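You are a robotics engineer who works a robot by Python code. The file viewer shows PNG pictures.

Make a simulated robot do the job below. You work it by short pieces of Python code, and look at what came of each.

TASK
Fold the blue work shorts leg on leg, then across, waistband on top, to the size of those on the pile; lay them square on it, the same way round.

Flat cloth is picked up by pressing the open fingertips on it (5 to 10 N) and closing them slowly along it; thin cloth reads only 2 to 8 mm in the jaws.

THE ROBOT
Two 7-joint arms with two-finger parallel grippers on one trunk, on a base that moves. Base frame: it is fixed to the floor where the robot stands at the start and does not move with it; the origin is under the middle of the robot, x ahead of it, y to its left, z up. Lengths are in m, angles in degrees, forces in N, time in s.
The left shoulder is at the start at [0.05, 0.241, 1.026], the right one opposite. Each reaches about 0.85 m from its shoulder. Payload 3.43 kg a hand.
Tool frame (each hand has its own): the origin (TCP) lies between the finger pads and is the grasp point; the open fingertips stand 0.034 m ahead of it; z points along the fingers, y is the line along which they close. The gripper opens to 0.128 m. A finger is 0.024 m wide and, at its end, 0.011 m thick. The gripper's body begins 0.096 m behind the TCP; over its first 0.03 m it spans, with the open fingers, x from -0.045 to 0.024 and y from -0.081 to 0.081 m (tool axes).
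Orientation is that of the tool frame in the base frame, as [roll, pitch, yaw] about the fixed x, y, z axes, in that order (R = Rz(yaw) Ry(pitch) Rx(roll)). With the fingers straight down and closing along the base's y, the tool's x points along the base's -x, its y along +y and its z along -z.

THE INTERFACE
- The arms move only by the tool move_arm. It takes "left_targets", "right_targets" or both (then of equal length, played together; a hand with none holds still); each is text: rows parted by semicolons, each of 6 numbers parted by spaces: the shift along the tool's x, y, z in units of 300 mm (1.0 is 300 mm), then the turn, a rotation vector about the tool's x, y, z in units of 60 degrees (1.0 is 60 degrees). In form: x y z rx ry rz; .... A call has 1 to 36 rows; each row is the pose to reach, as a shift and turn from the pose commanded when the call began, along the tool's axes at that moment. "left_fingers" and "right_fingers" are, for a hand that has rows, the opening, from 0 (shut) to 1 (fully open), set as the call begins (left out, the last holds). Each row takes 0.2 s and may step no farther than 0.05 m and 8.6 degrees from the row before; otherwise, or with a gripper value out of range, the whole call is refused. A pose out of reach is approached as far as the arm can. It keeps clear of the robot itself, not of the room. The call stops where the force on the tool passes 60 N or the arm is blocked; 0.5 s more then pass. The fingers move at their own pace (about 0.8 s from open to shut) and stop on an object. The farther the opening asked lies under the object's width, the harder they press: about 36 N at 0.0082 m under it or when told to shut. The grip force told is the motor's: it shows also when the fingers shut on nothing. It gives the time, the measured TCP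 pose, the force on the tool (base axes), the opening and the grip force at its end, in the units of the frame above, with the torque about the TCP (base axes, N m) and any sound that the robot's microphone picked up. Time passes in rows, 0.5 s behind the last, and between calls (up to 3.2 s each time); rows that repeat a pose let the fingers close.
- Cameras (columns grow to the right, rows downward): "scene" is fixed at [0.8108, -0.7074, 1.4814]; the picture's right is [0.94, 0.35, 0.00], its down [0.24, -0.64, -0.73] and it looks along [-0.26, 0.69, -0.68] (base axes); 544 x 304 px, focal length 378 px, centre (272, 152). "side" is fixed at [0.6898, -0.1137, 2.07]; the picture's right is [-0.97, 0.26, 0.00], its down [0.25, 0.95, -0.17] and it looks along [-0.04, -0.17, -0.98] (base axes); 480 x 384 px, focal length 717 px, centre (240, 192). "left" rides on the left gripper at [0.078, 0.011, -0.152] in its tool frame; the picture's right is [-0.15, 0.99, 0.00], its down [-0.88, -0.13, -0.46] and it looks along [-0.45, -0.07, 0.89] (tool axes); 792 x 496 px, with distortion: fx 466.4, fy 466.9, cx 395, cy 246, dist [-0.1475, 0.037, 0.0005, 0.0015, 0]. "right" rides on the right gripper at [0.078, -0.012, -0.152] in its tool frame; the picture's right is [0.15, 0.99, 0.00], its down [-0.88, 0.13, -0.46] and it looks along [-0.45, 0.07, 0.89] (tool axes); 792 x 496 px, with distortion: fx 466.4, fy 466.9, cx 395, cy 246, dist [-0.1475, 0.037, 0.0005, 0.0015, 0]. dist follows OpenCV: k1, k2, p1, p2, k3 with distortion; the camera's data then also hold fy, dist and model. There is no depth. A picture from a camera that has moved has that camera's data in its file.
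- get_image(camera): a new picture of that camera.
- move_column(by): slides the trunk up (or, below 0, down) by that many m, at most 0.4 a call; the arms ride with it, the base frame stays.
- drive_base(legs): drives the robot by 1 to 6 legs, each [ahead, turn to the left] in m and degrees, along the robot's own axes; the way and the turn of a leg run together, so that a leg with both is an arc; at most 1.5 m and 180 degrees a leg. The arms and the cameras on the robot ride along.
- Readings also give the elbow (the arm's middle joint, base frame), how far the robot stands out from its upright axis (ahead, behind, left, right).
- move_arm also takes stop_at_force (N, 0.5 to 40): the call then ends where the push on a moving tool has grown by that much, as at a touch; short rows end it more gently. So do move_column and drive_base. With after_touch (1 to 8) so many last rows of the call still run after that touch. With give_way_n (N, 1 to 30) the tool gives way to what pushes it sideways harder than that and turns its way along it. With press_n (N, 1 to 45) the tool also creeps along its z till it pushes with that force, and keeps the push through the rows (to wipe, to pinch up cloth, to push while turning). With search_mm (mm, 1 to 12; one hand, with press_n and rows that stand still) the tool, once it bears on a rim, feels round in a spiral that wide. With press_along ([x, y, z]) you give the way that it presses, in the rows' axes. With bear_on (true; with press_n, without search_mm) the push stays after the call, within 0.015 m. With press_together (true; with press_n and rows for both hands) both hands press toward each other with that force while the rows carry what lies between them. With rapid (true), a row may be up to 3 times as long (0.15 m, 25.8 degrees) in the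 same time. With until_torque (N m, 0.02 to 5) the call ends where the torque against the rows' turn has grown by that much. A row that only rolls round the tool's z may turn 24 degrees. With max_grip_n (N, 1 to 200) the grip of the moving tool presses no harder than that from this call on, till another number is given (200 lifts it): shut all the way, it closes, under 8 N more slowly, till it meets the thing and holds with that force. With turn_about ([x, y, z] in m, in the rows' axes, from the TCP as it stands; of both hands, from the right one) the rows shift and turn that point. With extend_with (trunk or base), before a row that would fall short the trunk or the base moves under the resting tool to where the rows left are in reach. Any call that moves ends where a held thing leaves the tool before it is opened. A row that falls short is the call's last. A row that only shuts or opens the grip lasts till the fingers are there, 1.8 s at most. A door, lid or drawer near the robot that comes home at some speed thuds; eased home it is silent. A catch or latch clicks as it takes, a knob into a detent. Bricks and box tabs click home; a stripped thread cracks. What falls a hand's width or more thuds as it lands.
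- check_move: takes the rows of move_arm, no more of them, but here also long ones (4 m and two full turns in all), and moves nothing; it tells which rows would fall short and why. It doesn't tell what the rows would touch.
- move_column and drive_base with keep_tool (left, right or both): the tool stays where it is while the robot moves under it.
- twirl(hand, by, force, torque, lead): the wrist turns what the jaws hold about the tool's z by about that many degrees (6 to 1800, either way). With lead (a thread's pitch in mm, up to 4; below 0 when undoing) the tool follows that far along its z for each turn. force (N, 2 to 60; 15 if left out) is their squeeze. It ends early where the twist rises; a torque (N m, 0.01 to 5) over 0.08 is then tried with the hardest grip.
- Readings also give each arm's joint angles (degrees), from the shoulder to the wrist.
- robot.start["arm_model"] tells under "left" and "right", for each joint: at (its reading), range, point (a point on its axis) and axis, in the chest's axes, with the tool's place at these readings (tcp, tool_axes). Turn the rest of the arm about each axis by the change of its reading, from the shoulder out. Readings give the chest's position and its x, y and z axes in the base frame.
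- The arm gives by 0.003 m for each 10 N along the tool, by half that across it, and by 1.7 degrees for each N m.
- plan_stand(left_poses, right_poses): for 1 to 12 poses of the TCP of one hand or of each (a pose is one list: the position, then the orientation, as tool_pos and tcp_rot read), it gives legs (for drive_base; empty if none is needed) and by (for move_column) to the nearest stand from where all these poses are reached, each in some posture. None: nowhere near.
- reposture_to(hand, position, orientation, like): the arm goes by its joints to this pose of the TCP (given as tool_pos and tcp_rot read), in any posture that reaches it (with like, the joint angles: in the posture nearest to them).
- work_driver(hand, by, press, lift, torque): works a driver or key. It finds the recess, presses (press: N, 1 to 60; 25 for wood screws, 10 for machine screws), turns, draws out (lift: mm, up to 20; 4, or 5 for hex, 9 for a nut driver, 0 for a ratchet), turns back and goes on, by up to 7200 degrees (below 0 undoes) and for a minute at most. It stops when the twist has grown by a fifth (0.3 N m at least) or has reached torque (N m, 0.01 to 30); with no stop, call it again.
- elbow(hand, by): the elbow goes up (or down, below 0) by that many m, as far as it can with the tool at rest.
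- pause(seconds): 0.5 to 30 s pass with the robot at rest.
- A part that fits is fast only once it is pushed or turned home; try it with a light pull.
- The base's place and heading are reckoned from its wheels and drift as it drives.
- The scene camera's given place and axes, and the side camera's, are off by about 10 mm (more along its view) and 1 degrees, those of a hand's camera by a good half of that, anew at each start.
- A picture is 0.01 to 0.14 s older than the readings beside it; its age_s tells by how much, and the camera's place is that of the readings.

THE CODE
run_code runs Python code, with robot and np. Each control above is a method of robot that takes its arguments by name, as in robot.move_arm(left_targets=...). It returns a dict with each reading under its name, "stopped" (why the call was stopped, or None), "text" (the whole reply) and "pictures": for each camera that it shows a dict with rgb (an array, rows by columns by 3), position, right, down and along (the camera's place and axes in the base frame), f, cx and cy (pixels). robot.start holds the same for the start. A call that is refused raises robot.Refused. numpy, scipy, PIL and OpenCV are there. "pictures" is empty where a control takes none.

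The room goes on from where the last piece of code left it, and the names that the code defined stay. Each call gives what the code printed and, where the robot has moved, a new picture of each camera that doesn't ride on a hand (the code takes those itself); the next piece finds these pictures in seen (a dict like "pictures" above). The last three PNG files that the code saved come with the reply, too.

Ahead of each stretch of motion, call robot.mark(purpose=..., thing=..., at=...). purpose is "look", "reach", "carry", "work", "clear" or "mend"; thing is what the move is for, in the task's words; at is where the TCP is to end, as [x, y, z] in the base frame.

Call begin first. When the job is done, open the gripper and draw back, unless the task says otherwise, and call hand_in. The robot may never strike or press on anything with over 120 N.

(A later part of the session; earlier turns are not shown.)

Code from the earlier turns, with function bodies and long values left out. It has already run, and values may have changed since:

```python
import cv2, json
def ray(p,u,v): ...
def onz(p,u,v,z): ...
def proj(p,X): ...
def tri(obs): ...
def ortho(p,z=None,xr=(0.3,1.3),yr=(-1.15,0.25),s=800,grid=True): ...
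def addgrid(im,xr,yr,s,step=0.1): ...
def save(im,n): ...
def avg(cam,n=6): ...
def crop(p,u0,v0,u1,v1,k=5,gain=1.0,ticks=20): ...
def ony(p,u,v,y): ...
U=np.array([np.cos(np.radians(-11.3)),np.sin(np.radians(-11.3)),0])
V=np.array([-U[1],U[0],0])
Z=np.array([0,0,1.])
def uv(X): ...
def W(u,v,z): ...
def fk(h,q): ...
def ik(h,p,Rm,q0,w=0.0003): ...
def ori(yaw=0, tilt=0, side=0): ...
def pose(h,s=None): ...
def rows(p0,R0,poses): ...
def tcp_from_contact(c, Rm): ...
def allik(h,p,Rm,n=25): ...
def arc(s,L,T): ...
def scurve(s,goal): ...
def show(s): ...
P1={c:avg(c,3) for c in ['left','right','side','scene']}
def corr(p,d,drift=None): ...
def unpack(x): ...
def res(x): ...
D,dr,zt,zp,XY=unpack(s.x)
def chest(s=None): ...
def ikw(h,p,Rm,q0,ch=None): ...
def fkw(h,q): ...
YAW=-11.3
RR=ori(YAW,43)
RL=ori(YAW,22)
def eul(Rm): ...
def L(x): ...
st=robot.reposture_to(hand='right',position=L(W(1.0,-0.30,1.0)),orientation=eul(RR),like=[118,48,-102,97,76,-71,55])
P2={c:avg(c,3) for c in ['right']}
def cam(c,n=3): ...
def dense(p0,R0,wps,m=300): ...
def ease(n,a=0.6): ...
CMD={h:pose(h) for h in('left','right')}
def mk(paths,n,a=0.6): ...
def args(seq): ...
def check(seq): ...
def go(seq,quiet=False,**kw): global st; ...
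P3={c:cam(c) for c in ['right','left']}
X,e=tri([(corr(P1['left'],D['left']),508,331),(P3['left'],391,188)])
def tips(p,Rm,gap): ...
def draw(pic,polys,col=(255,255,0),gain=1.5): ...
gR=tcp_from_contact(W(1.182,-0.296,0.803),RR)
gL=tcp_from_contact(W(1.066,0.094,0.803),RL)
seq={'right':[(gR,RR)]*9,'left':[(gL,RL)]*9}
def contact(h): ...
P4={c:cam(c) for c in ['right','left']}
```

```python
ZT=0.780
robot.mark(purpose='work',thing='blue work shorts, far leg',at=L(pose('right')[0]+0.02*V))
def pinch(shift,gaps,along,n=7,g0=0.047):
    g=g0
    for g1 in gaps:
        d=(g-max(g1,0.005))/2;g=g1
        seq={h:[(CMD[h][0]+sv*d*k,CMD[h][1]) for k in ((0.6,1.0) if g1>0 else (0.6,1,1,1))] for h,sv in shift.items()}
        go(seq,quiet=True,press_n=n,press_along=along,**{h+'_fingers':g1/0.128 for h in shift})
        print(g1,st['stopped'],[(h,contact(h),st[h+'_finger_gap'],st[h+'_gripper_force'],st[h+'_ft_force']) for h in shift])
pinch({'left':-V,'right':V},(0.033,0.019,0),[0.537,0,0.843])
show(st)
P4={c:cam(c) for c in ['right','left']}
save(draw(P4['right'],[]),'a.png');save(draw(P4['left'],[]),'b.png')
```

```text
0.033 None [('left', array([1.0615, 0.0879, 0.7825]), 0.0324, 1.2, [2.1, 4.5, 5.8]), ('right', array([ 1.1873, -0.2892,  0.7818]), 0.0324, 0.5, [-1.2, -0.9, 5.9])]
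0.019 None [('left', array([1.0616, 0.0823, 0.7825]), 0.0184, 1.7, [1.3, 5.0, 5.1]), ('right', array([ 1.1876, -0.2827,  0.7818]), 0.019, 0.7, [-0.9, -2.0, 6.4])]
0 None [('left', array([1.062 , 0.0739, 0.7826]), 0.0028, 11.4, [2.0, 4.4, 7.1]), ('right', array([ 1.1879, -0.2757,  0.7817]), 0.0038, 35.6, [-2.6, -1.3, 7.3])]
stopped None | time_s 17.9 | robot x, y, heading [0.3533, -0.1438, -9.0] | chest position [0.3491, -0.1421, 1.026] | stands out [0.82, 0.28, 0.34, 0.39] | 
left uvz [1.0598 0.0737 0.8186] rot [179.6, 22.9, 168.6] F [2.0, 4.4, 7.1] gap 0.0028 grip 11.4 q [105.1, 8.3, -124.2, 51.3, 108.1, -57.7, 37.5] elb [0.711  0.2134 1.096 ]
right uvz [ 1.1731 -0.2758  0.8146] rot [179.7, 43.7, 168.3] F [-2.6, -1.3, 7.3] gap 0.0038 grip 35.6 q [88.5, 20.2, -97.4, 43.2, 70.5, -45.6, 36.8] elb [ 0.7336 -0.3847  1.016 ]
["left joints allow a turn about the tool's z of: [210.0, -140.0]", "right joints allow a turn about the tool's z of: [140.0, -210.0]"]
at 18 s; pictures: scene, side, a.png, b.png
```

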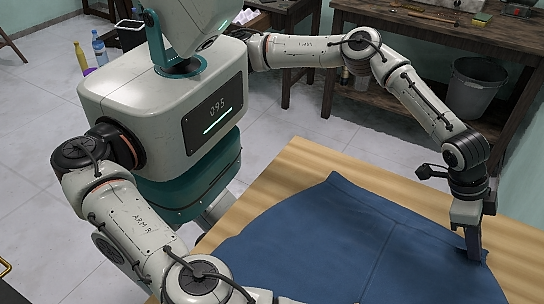

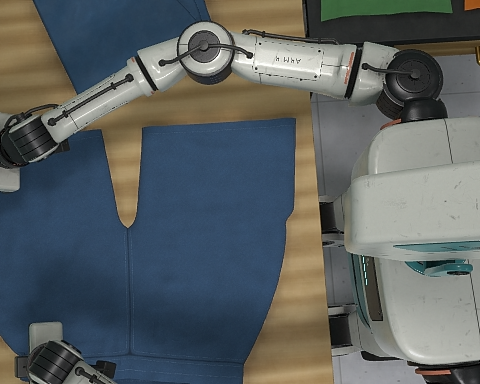

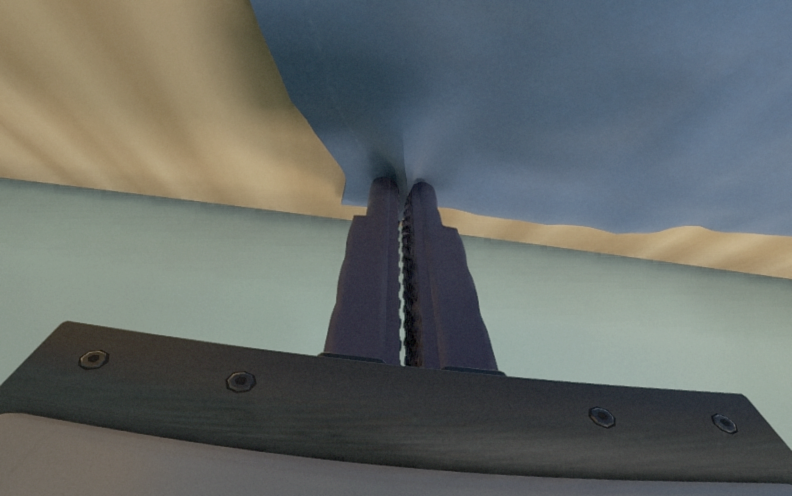

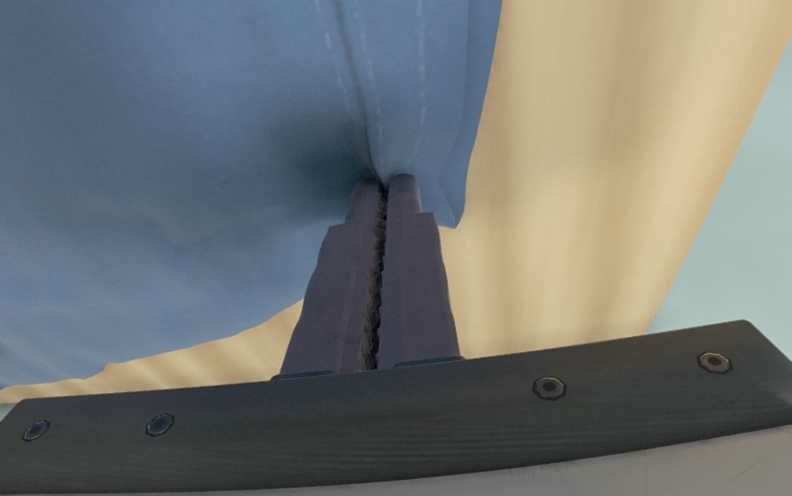

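```python
UC=0.893
def at(u,v,z,Rm): return (tcp_from_contact(W(u,v,z),Rm),Rm)
rl,rr=0.169,0.294
vl,vr=0.076,-0.277
seq={'left':[],'right':[]}
for s in ease(14,0.7):
    a=np.radians(48)*s;b=np.radians(63)*s
    seq['left'].append(at(UC+rl*np.cos(a)-0.004*s,vl,0.783+0.88*rl*np.sin(a),ori(YAW,22.5+8*s)))
    seq['right'].append(at(UC+rr*np.cos(b)-0.004*s,vr,0.783+0.94*rr*np.sin(b),ori(YAW,43.5+2*s)))
check(seq)
robot.mark(purpose='work',thing='blue work shorts, leg on leg',at=L(seq['right'][-1][0]))
go(seq)
def hands(g=1.5):
    global PH
    PH={c:cam(c) for c in ['right','left']}
    save(draw(PH['right'],[],gain=g),'a.png');save(draw(PH['left'],[],gain=g),'b.png')
hands()
```

```text
every row is in reach
stopped None | time_s 21.2 | robot x, y, heading [0.3533, -0.1438, -9.0] | chest position [0.3509, -0.1426, 1.0253] | stands out [0.66, 0.28, 0.4, 0.5] | 
left uvz [0.9968 0.0759 0.9229] rot [-179.6, 29.4, 168.8] F [1.8, 1.3, -2.8] gap 0.0028 grip 12.0 q [124.8, 19.6, -125.2, 81.0, 102.9, -56.9, 53.8] elb [0.6586 0.2713 1.186 ]
right uvz [ 1.0095 -0.2761  1.0558] rot [-179.6, 44.7, 169.3] F [1.4, 2.0, -2.8] gap 0.0036 grip 36.0 q [117.1, 42.4, -92.0, 90.6, 75.5, -77.7, 51.6] elb [ 0.6567 -0.4949  1.135 ]
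["left joints allow a turn about the tool's z of: [220.0, -120.0]", "right joints allow a turn about the tool's z of: [120.0, -220.0]"]
at 22 s; pictures: scene, side, a.png, b.png
```

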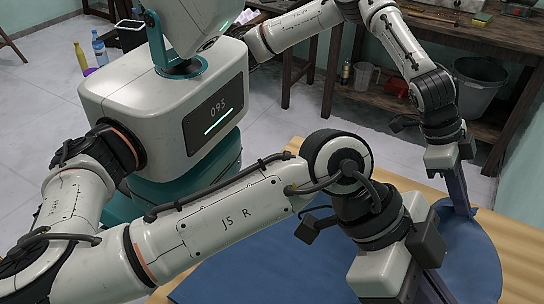

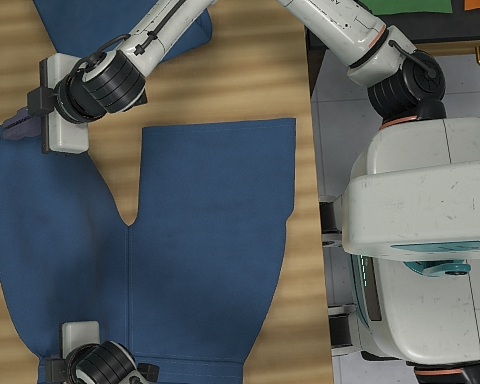

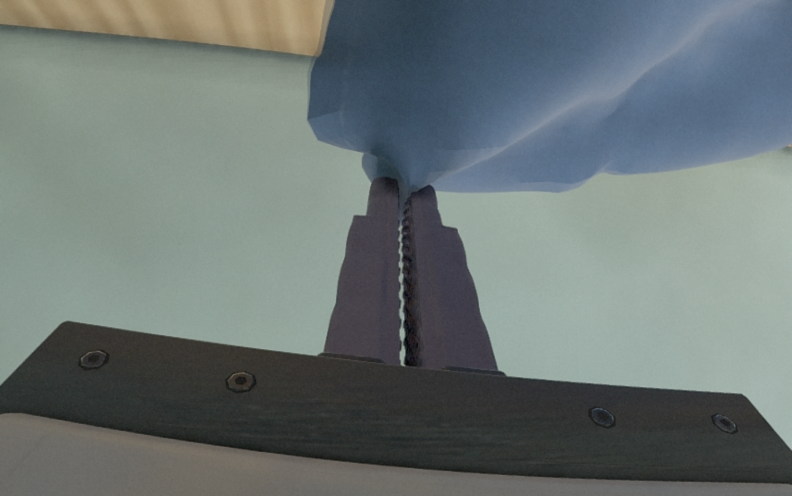

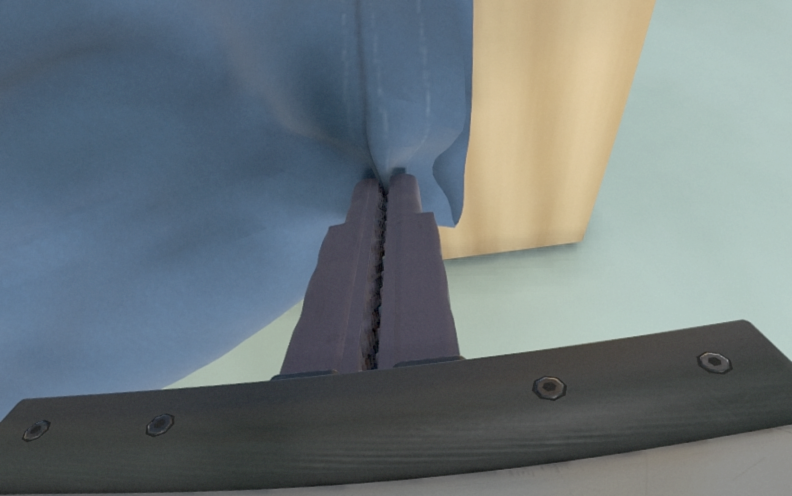

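```python
c0,A0=chest()
for back in (0.22,0.25):
 for dz in (0,0.1):
  ch=(c0-A0[:,0]*back+dz*Z,A0)
  for h,r,v,h0,t0,ts in (('right',0.285,vr,0.245,45,(35,45,60,75)),('left',0.16,vl,0.11,30,(40,55))):
    for t1 in ts:
        q=np.array(st[h+'_joint angles'],float);u0=contact(h)[0]-back
        for s in np.linspace(0,1,10):
            p,Rm=at(u0+(UC-r-u0)*np.sin(s*np.pi/2),v,0.795+h0*np.cos(s*np.pi/2),ori(YAW,t0+(t1-t0)*s))
            q,e,er,pts=ikw(h,p,Rm,q,ch)
        print(back,dz,h,t1,q.round(0),round(e,4),round(er,1),'elb',uv(pts[3]).round(2),'wr',uv(pts[5]).round(2))
```

```text
0.22 0 right 35 [ 103.   59. -104.  138.   57.  -79.   87.] 0.0 0.0 elb [ 0.4  -0.57  1.06] wr [ 0.46 -0.28  1.02]
0.22 0 right 45 [  96.   58. -103.  141.   44.  -82.   91.] 0.0136 3.2 elb [ 0.4  -0.56  1.04] wr [ 0.45 -0.27  1.  ]
0.22 0 right 60 [  79.   50. -104.  141.   11.  -96.  100.] 0.0407 6.0 elb [ 0.43 -0.54  0.98] wr [ 0.42 -0.24  0.93]
0.22 0 right 75 [  83.   44. -137.  141.  -26. -108.  121.] 0.0215 5.0 elb [ 0.45 -0.51  0.98] wr [ 0.36 -0.26  0.84]
0.22 0 left 40 [ 123.   25. -135.  109.   63.  -47.   95.] 0.0 0.0 elb [0.43 0.29 1.17] wr [0.57 0.08 1.01]
0.22 0 left 55 [ 117.   28. -134.  119.   32.  -60.  117.] 0.0 0.0 elb [0.44 0.31 1.14] wr [0.52 0.08 0.96]
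0.22 0.1 right 35 [  88.   56. -112.  134.   36.  -73.   94.] 0.0 0.0 elb [ 0.41 -0.56  1.11] wr [ 0.46 -0.28  1.02]
0.22 0.1 right 45 [  82.   57. -115.  139.   16.  -78.  102.] 0.0 0.0 elb [ 0.4  -0.56  1.09] wr [ 0.43 -0.28  0.99]
0.22 0.1 right 60 [  70.   55. -119.  139.  -14.  -86.  110.] 0.0 0.0 elb [ 0.4  -0.56  1.05] wr [ 0.38 -0.28  0.94]
0.22 0.1 right 75 [  65.   48. -130.  131.  -37.  -97.  119.] 0.0 0.0 elb [ 0.41 -0.53  1.02] wr [ 0.35 -0.28  0.88]
0.22 0.1 left 40 [ 108.   23. -136.  105.   45.  -47.  107.] 0.0 0.0 elb [0.47 0.28 1.2 ] wr [0.57 0.08 1.01]
0.22 0.1 left 55 [ 100.   25. -136.  111.   17.  -63.  124.] 0.0 0.0 elb [0.47 0.29 1.16] wr [0.52 0.08 0.96]
0.25 0 right 35 [ 102.   57. -104.  132.   57.  -77.   83.] 0.0 0.0 elb [ 0.38 -0.56  1.06] wr [ 0.46 -0.28  1.02]
0.25 0 right 45 [  99.   59. -107.  140.   40.  -78.   92.] 0.0 0.0 elb [ 0.37 -0.57  1.05] wr [ 0.43 -0.28  0.99]
0.25 0 right 60 [  85.   56. -108.  141.   12.  -86.  100.] 0.0199 2.0 elb [ 0.38 -0.56  1.  ] wr [ 0.4  -0.27  0.94]
0.25 0 right 75 [  79.   53. -124.  141.  -23.  -95.  111.] 0.0096 1.7 elb [ 0.39 -0.55  0.98] wr [ 0.36 -0.27  0.86]
0.25 0 left 40 [ 122.   23. -135.  102.   67.  -44.   90.] 0.0 0.0 elb [0.41 0.28 1.17] wr [0.57 0.08 1.01]
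0.25 0 left 55 [ 115.   27. -133.  112.   33.  -56.  113.] 0.0 0.0 elb [0.42 0.3  1.13] wr [0.52 0.08 0.96]
0.25 0.1 right 35 [  88.   55. -111.  128.   38.  -70.   90.] 0.0 0.0 elb [ 0.39 -0.55  1.11] wr [ 0.46 -0.28  1.02]
0.25 0.1 right 45 [  83.   55. -114.  133.   19.  -74.  100.] 0.0 0.0 elb [ 0.38 -0.56  1.1 ] wr [ 0.43 -0.28  0.99]
0.25 0.1 right 60 [  74.   54. -120.  134.  -10.  -82.  110.] 0.0 0.0 elb [ 0.38 -0.55  1.06] wr [ 0.38 -0.28  0.94]
0.25 0.1 right 75 [  65.   49. -125.  128.  -34.  -92.  118.] 0.0 0.0 elb [ 0.38 -0.54  1.03] wr [ 0.35 -0.28  0.88]
0.25 0.1 left 40 [ 108.   21. -136.   98.   49.  -43.  102.] 0.0 0.0 elb [0.44 0.27 1.2 ] wr [0.57 0.08 1.01]
0.25 0.1 left 55 [  99.   24. -135.  105.   19.  -58.  121.] 0.0 0.0 elb [0.44 0.29 1.16] wr [0.52 0.08 0.96]
at 22 s; pictures: none, as the robot has not moved
```

```python
robot.mark(purpose='work',thing='blue work shorts, leg on leg',at=L(pose('right')[0]-0.22*A0[:,0]))
def drive(legs,**kw):
    global st
    st=robot.drive_base(legs=legs,**kw);show(st)
    for h in CMD: CMD[h]=pose(h)
drive([[-0.22,0]])
print(contact('left'),contact('right'))
hands()
```

```text
stopped None | time_s 24.2 | robot x, y, heading [0.1332, -0.108, -8.9] | chest position [0.1316, -0.1079, 1.0253] | stands out [0.66, 0.28, 0.4, 0.5] | 
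left uvz [0.7752 0.0645 0.9233] rot [-179.4, 30.0, 168.7] F [0.6, 1.0, -3.6] gap 0.0028 grip 11.7 q [125.0, 19.9, -125.4, 81.8, 102.2, -56.2, 54.6] elb [0.438  0.2629 1.186 ]
right uvz [ 0.7866 -0.2875  1.0568] rot [-179.6, 44.9, 169.1] F [0.8, 1.5, -2.8] gap 0.0036 grip 35.7 q [117.1, 42.5, -92.0, 90.7, 75.4, -77.7, 51.6] elb [ 0.4343 -0.5047  1.135 ]
[0.7818 0.0642 0.8879] [ 0.8021 -0.2877  1.0242]
at 25 s; pictures: scene, side, a.png, b.png
```

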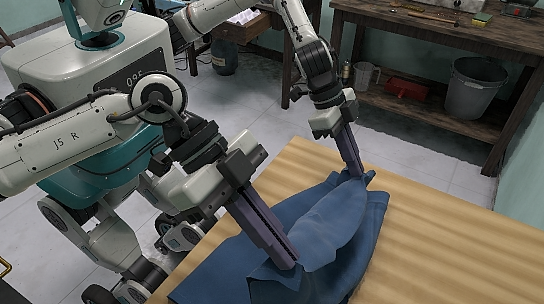

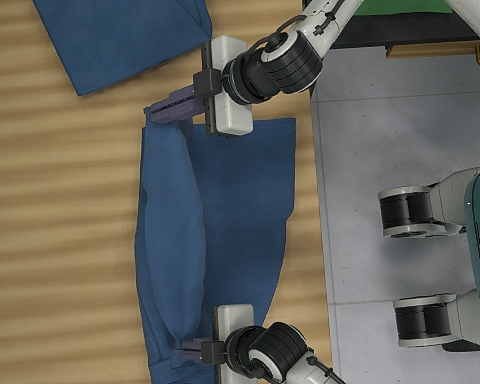

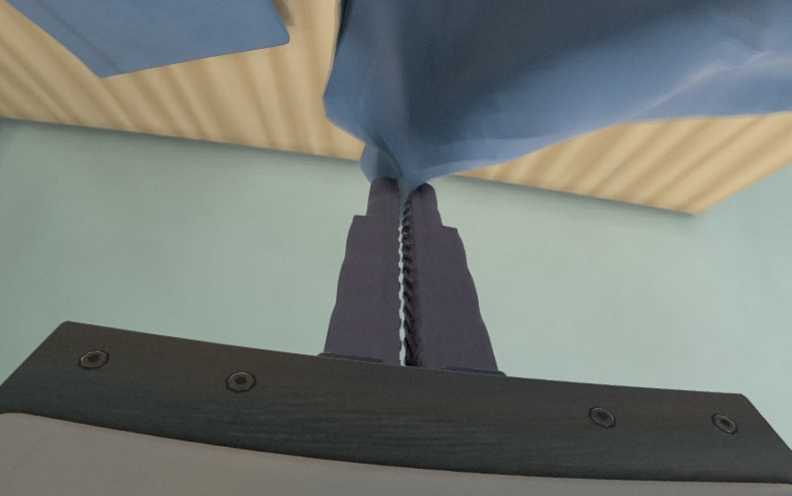

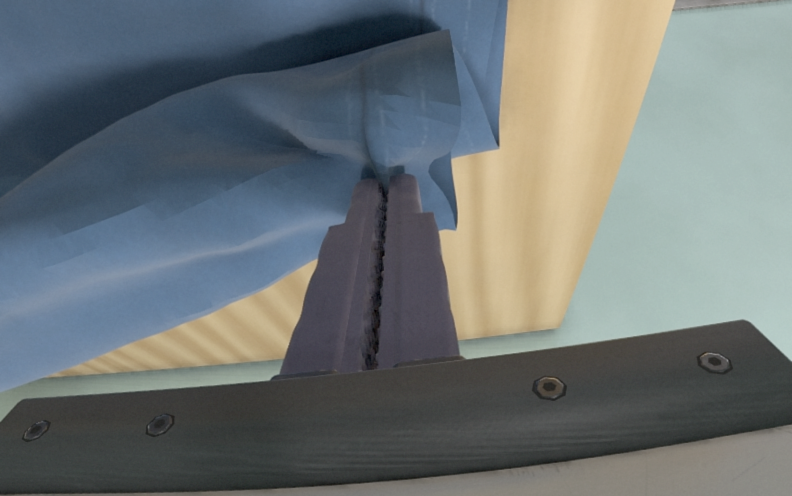

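```python
def fixed():
    global PS,PC
    PS=cam('side',6);PC=cam('scene',6)
fixed()
save(crop(PS,100,80,330,384,3,1.7),'a.png');save(crop(PC,160,120,440,304,4,1.7),'b.png')
```

```text
at 26 s; pictures: a.png, b.png
```

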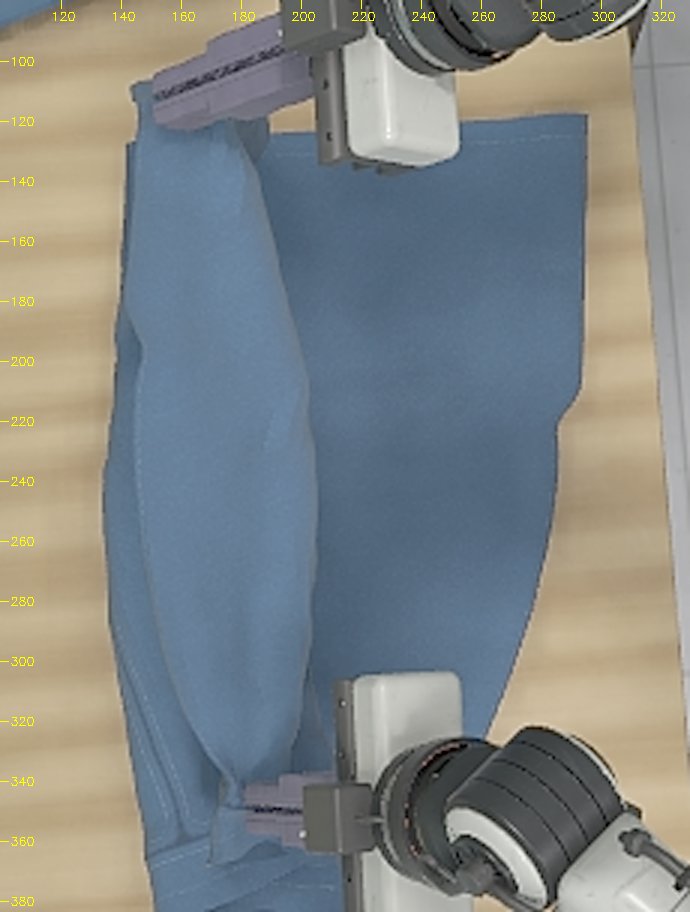

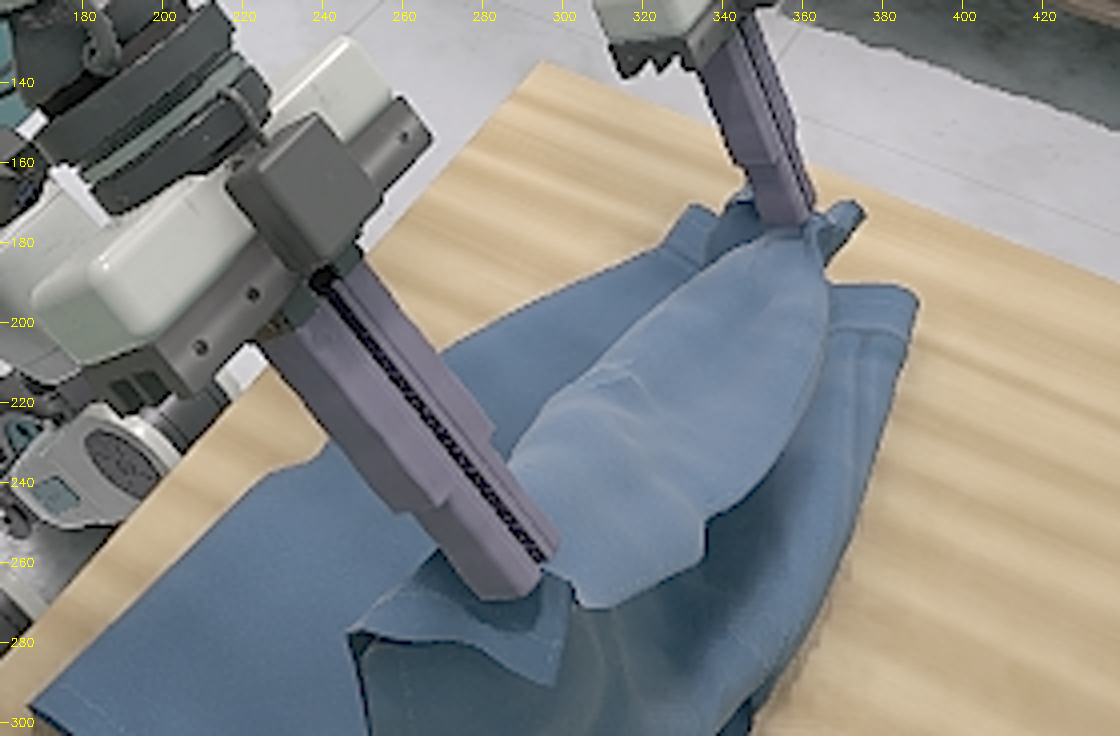

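```python
def orthoT(p,z,ur=(0.5,1.0),vr=(-0.45,0.25),s=1500,gain=1.5,step=0.05):
    H=int((ur[1]-ur[0])*s);Wd=int((vr[1]-vr[0])*s)
    us=ur[1]-np.arange(H)/s; vs=vr[1]-np.arange(Wd)/s
    A,B=np.meshgrid(us,vs,indexing='ij')
    pts=A.reshape(-1,1)*U+B.reshape(-1,1)*V+z*Z
    q=proj(p,pts);c=(pts-p['position']); dz=c@p['along']; r=np.hypot(c@p['right'],c@p['down'])/np.maximum(dz,1e-6)
    q[(dz<0.02)|(r>1.35)]=-10;q=q.reshape(H,Wd,2).astype(np.float32)
    im=cv2.remap(p['rgb'],q[...,0],q[...,1],cv2.INTER_CUBIC)
    im=(255*(im/255.)**(1/gain)).astype(np.uint8)
    return addgrid(im,ur,vr,s,step)
seq=mk({'left':[at(0.772,0.069,0.862,ori(YAW,43)),at(0.765,0.072,0.832,ori(YAW,55))],
        'right':[at(0.725,-0.281,0.955,ori(YAW,51)),at(0.668,-0.277,0.845,ori(YAW,58))]},13)
check(seq)
robot.mark(purpose='work',thing='blue work shorts, leg on leg',at=L(seq['right'][-1][0]))
go(seq);fixed()
save(orthoT(PS,0.80),'a.png');save(crop(PC,140,120,440,304,4,1.7),'b.png')
PH={c:cam(c) for c in ['right','left']}
save(np.vstack([draw(PH['right'],[])[:330],draw(PH['left'],[])[:330]]),'c.png')
```

```text
every row is in reach
stopped None | time_s 29.0 | robot x, y, heading [0.1333, -0.108, -8.9] | chest position [0.1328, -0.1081, 1.0248] | stands out [0.63, 0.28, 0.45, 0.56] | 
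left uvz [0.7448 0.072  0.8605] rot [180.0, 54.6, 168.5] F [1.7, 2.4, -3.2] gap 0.0028 grip 11.6 q [115.8, 30.3, -126.2, 112.4, 40.1, -58.0, 103.7] elb [0.4397 0.3153 1.134 ]
right uvz [ 0.6458 -0.2765  0.8726] rot [179.5, 57.6, 168.2] F [2.0, 0.4, -1.0] gap 0.0036 grip 35.8 q [99.2, 59.3, -106.5, 141.2, 27.8, -79.9, 94.6] elb [ 0.3941 -0.5688  1.047 ]
["left joints allow a turn about the tool's z of: [290.0, -170.0]", "right joints allow a turn about the tool's z of: [170.0, -290.0]"]
at 29 s; pictures: scene, side, a.png, b.png, c.png
```

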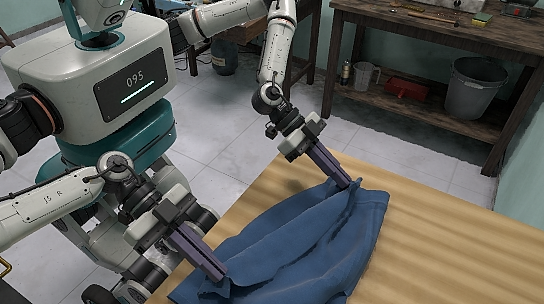

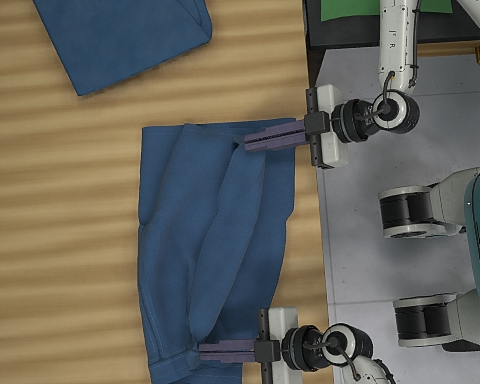

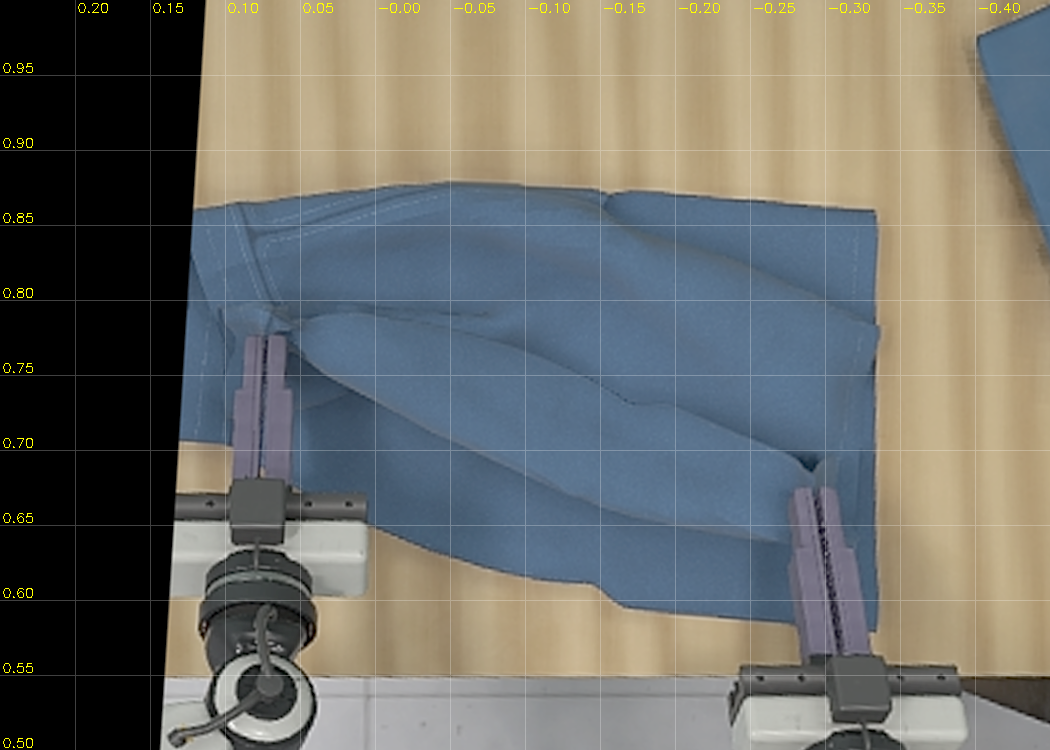

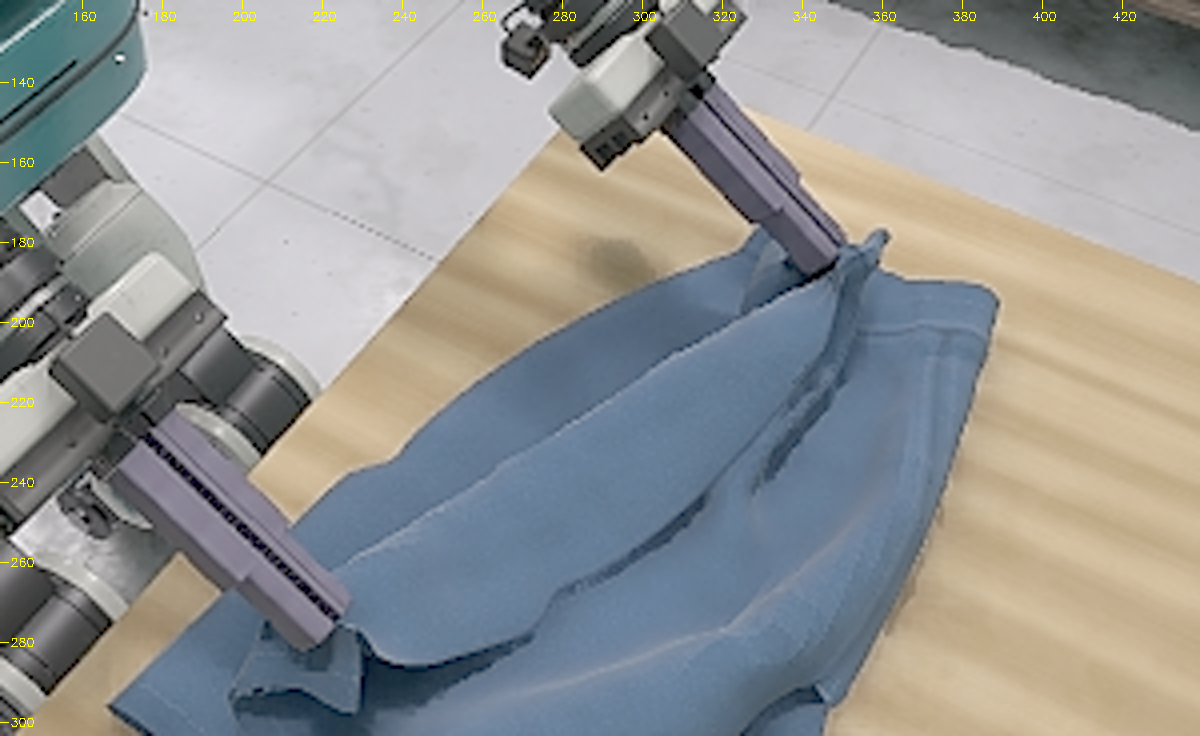

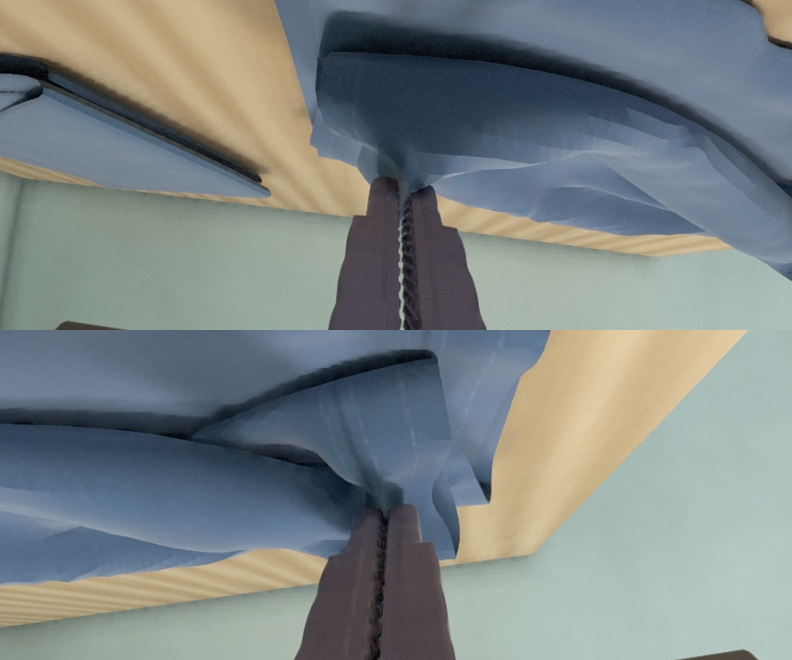

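```python
seq=mk({'left':[at(0.80,0.073,0.885,ori(YAW,68)),at(0.865,0.075,0.925,ori(YAW,85))],
        'right':[at(0.765,-0.277,0.985,ori(YAW,68)),at(0.885,-0.272,1.048,ori(YAW,85))]},14)
check(seq)
robot.mark(purpose='mend',thing='blue work shorts, leg on leg',at=L(seq['right'][-1][0]))
go(seq);fixed()
def views(z=0.80,ur=(0.5,1.0),vr=(-0.45,0.25),sc=(140,100,460,304)):
    global PH
    fixed()
    save(orthoT(PS,z,ur,vr),'a.png');save(crop(PC,*sc,4,1.7),'b.png')
    PH={c:cam(c) for c in ['right','left']}
    save(np.vstack([draw(PH['right'],[])[:350],draw(PH['left'],[])[:350]]),'c.png')
views()
```

```text
every row is in reach
stopped None | time_s 32.3 | robot x, y, heading [0.1333, -0.108, -8.9] | chest position [0.1327, -0.1082, 1.0254] | stands out [0.73, 0.28, 0.45, 0.51] | 
left uvz [0.8336 0.075  0.9391] rot [-178.2, 84.9, 170.5] F [0.6, 3.0, -4.5] gap 0.0028 grip 11.7 q [105.4, 28.8, -122.2, 100.5, 2.3, -63.7, 116.9] elb [0.4586 0.3078 1.089 ]
right uvz [ 0.8535 -0.2721  1.0616] rot [179.5, 84.8, 168.4] F [-1.1, 1.9, -3.7] gap 0.0036 grip 35.6 q [104.4, 45.5, -98.3, 102.2, 16.2, -58.2, 87.0] elb [ 0.4439 -0.517   1.08  ]
["left joints allow a turn about the tool's z of: [310.0, -170.0]", "right joints allow a turn about the tool's z of: [180.0, -300.0]"]
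at 34 s; pictures: scene, side, a.png, b.png, c.png
```

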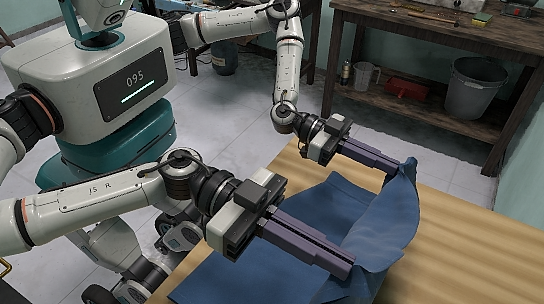

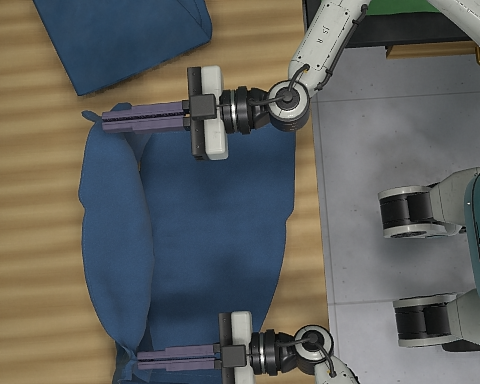

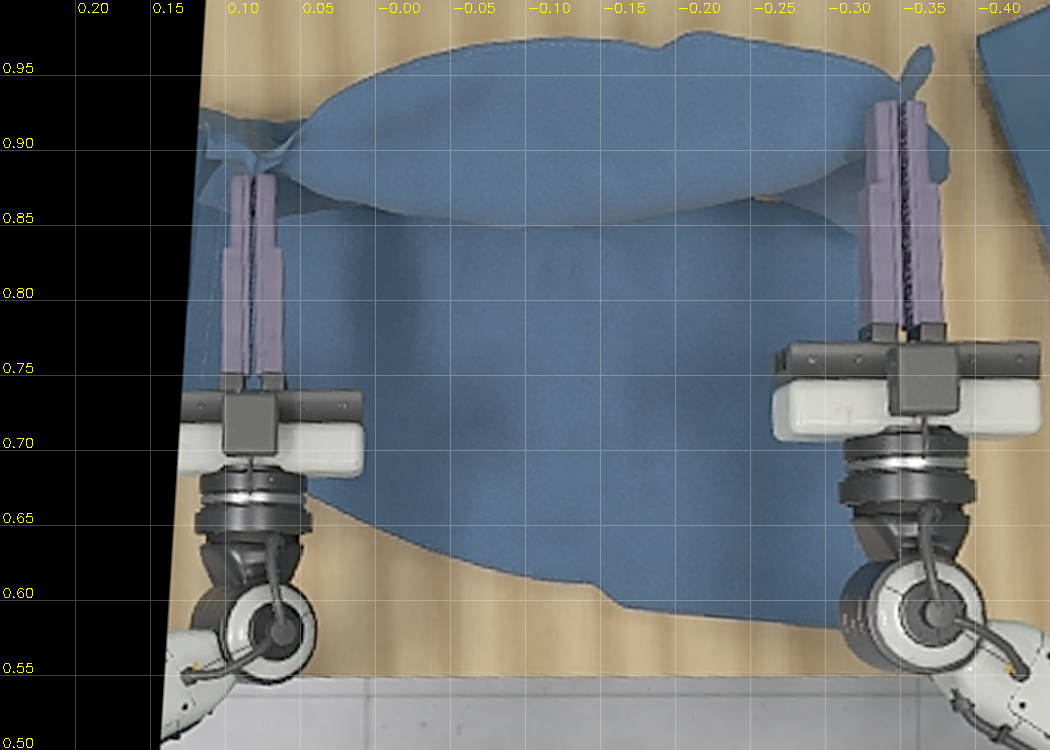

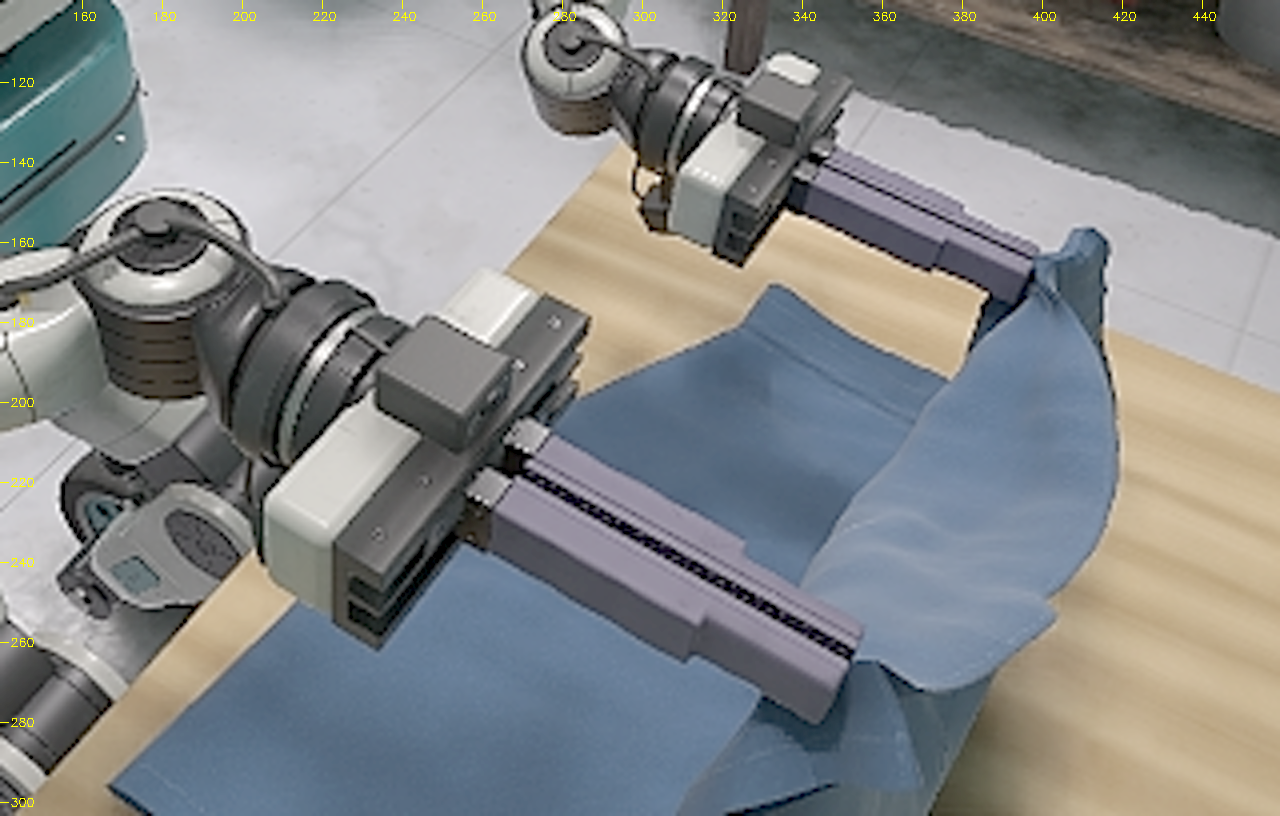

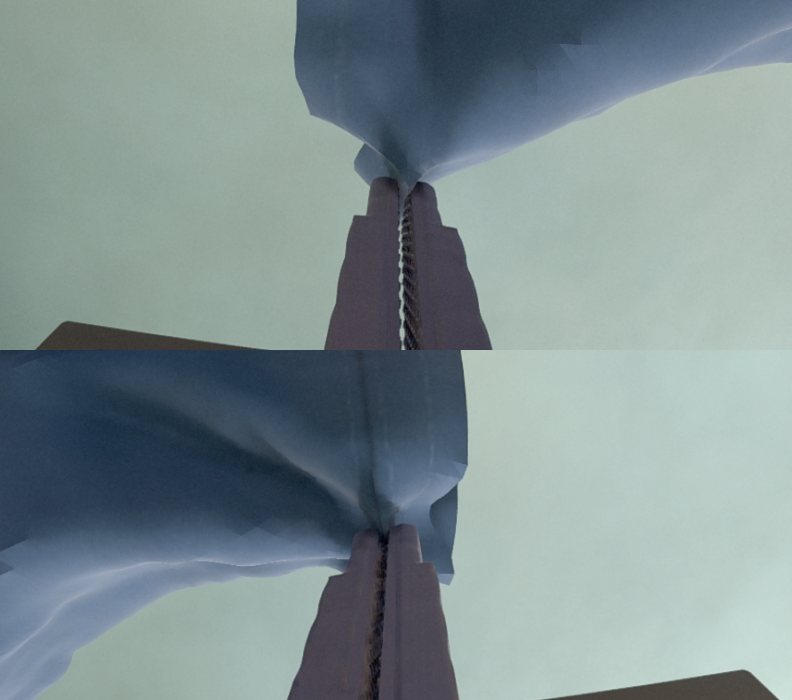

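```python
def tipat(u,v,z,Rm): return (W(u,v,z)-Rm@np.array([0.012,0,0.034]),Rm)
def tip(h):
    p,Rm=pose(h);return uv(p+Rm@np.array([0.012,0,0.034]))
seq=mk({'left':[tipat(0.872,0.078,0.972,ori(YAW,98))],
        'right':[tipat(0.878,-0.275,1.097,ori(YAW,103))]},7)
check(seq)
robot.mark(purpose='mend',thing='blue work shorts, leg on leg',at=L(seq['right'][-1][0]))
go(seq);print(tip('left'),tip('right'));views()
```

```text
every row is in reach
stopped None | time_s 36.0 | robot x, y, heading [0.1333, -0.108, -8.9] | chest position [0.1329, -0.1081, 1.026] | stands out [0.73, 0.28, 0.45, 0.52] | 
left uvz [0.8383 0.0778 0.978 ] rot [-1.4, 82.2, -12.8] F [1.0, 3.3, -6.2] gap 0.0028 grip 11.2 q [103.2, 28.5, -122.4, 98.5, -12.0, -69.5, 122.9] elb [0.4619 0.3064 1.08  ]
right uvz [ 0.8435 -0.2752  1.0999] rot [0.5, 77.1, -10.6] F [0.5, 1.7, -5.0] gap 0.0036 grip 35.5 q [97.6, 47.1, -95.9, 104.5, -10.9, -60.4, 99.5] elb [ 0.4431 -0.5233  1.054 ]
["left joints allow a turn about the tool's z of: [310.0, -170.0]", "right joints allow a turn about the tool's z of: [180.0, -310.0]"]
[0.8736 0.0777 0.9707] [ 0.8793 -0.275   1.0958]
at 36 s; pictures: scene, side, a.png, b.png, c.png
```

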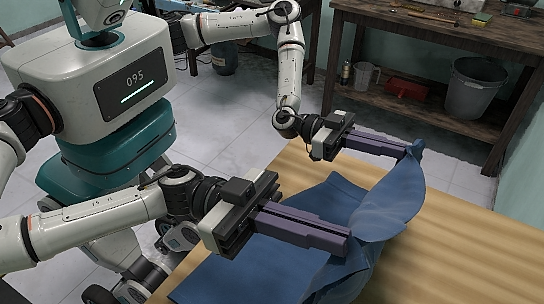

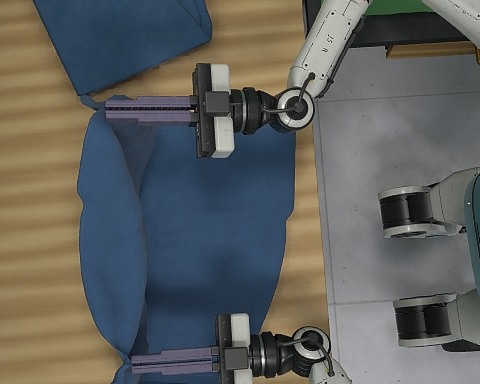

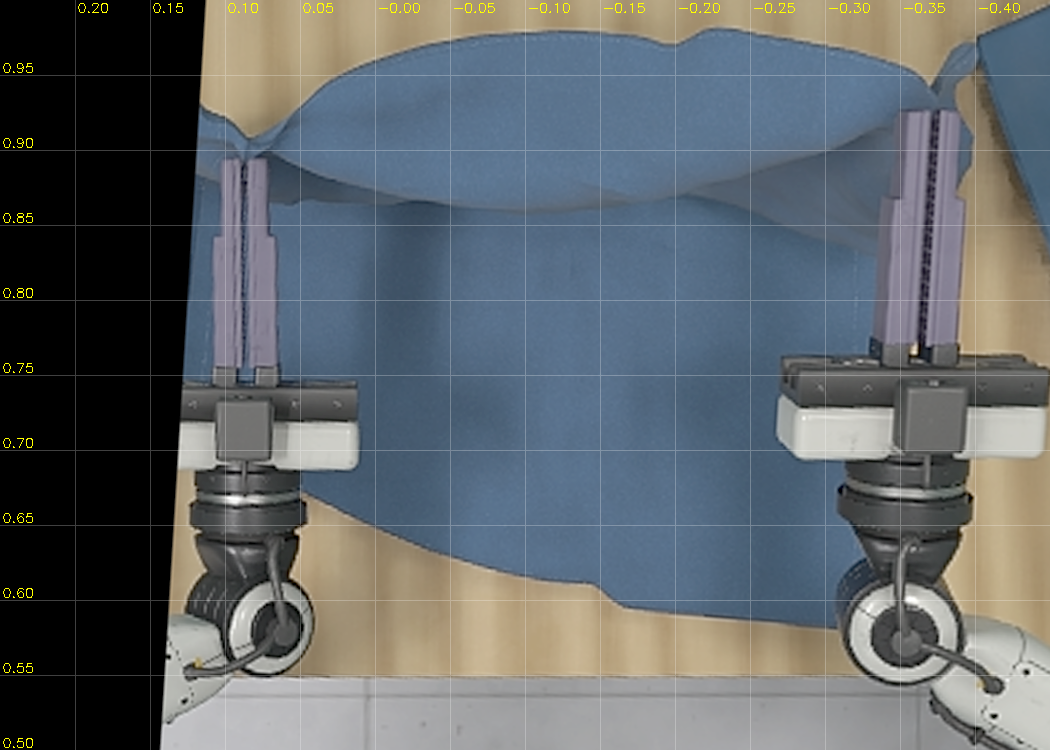

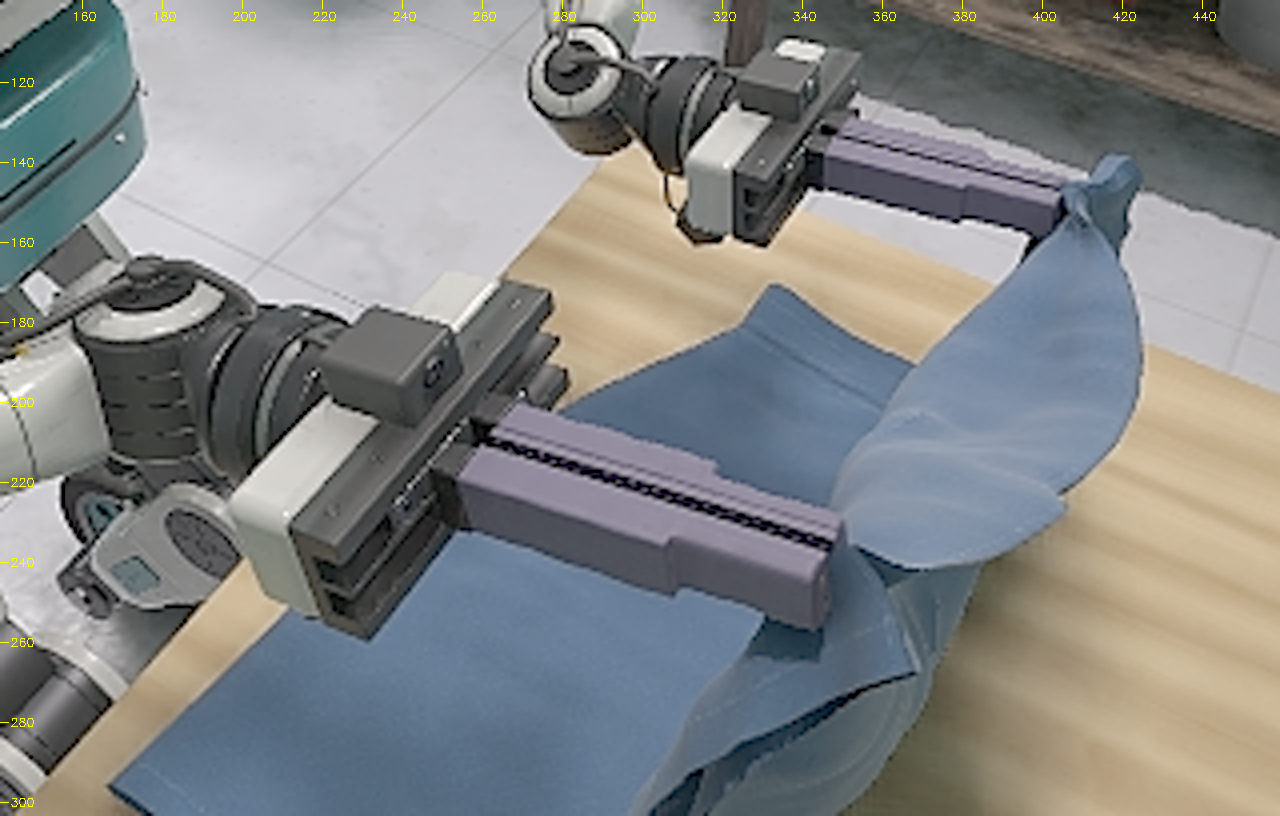

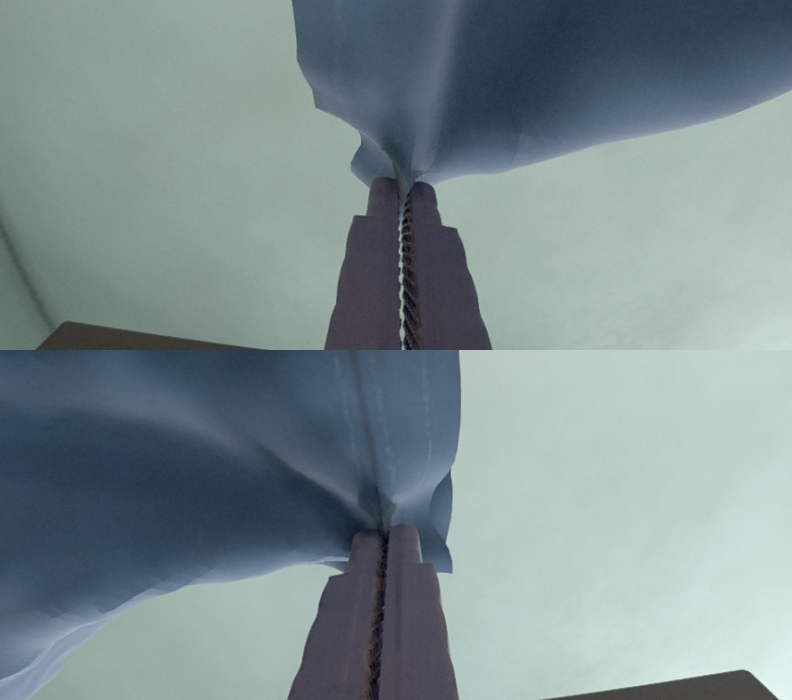

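```python
PS=cam('side',12);PC=cam('scene',12)
def enh(im):
    g=im.astype(float);lo,hi=np.percentile(g,1),np.percentile(g,70)
    return np.clip((g-lo)/(hi-lo)*220+10,0,255).astype(np.uint8)
save(enh(crop(PS,70,80,200,240,6,1.0,10)),'a.png');save(enh(crop(PC,280,200,430,304,7,1.0,10)),'b.png')
```

```text
at 36 s; pictures: a.png, b.png
```

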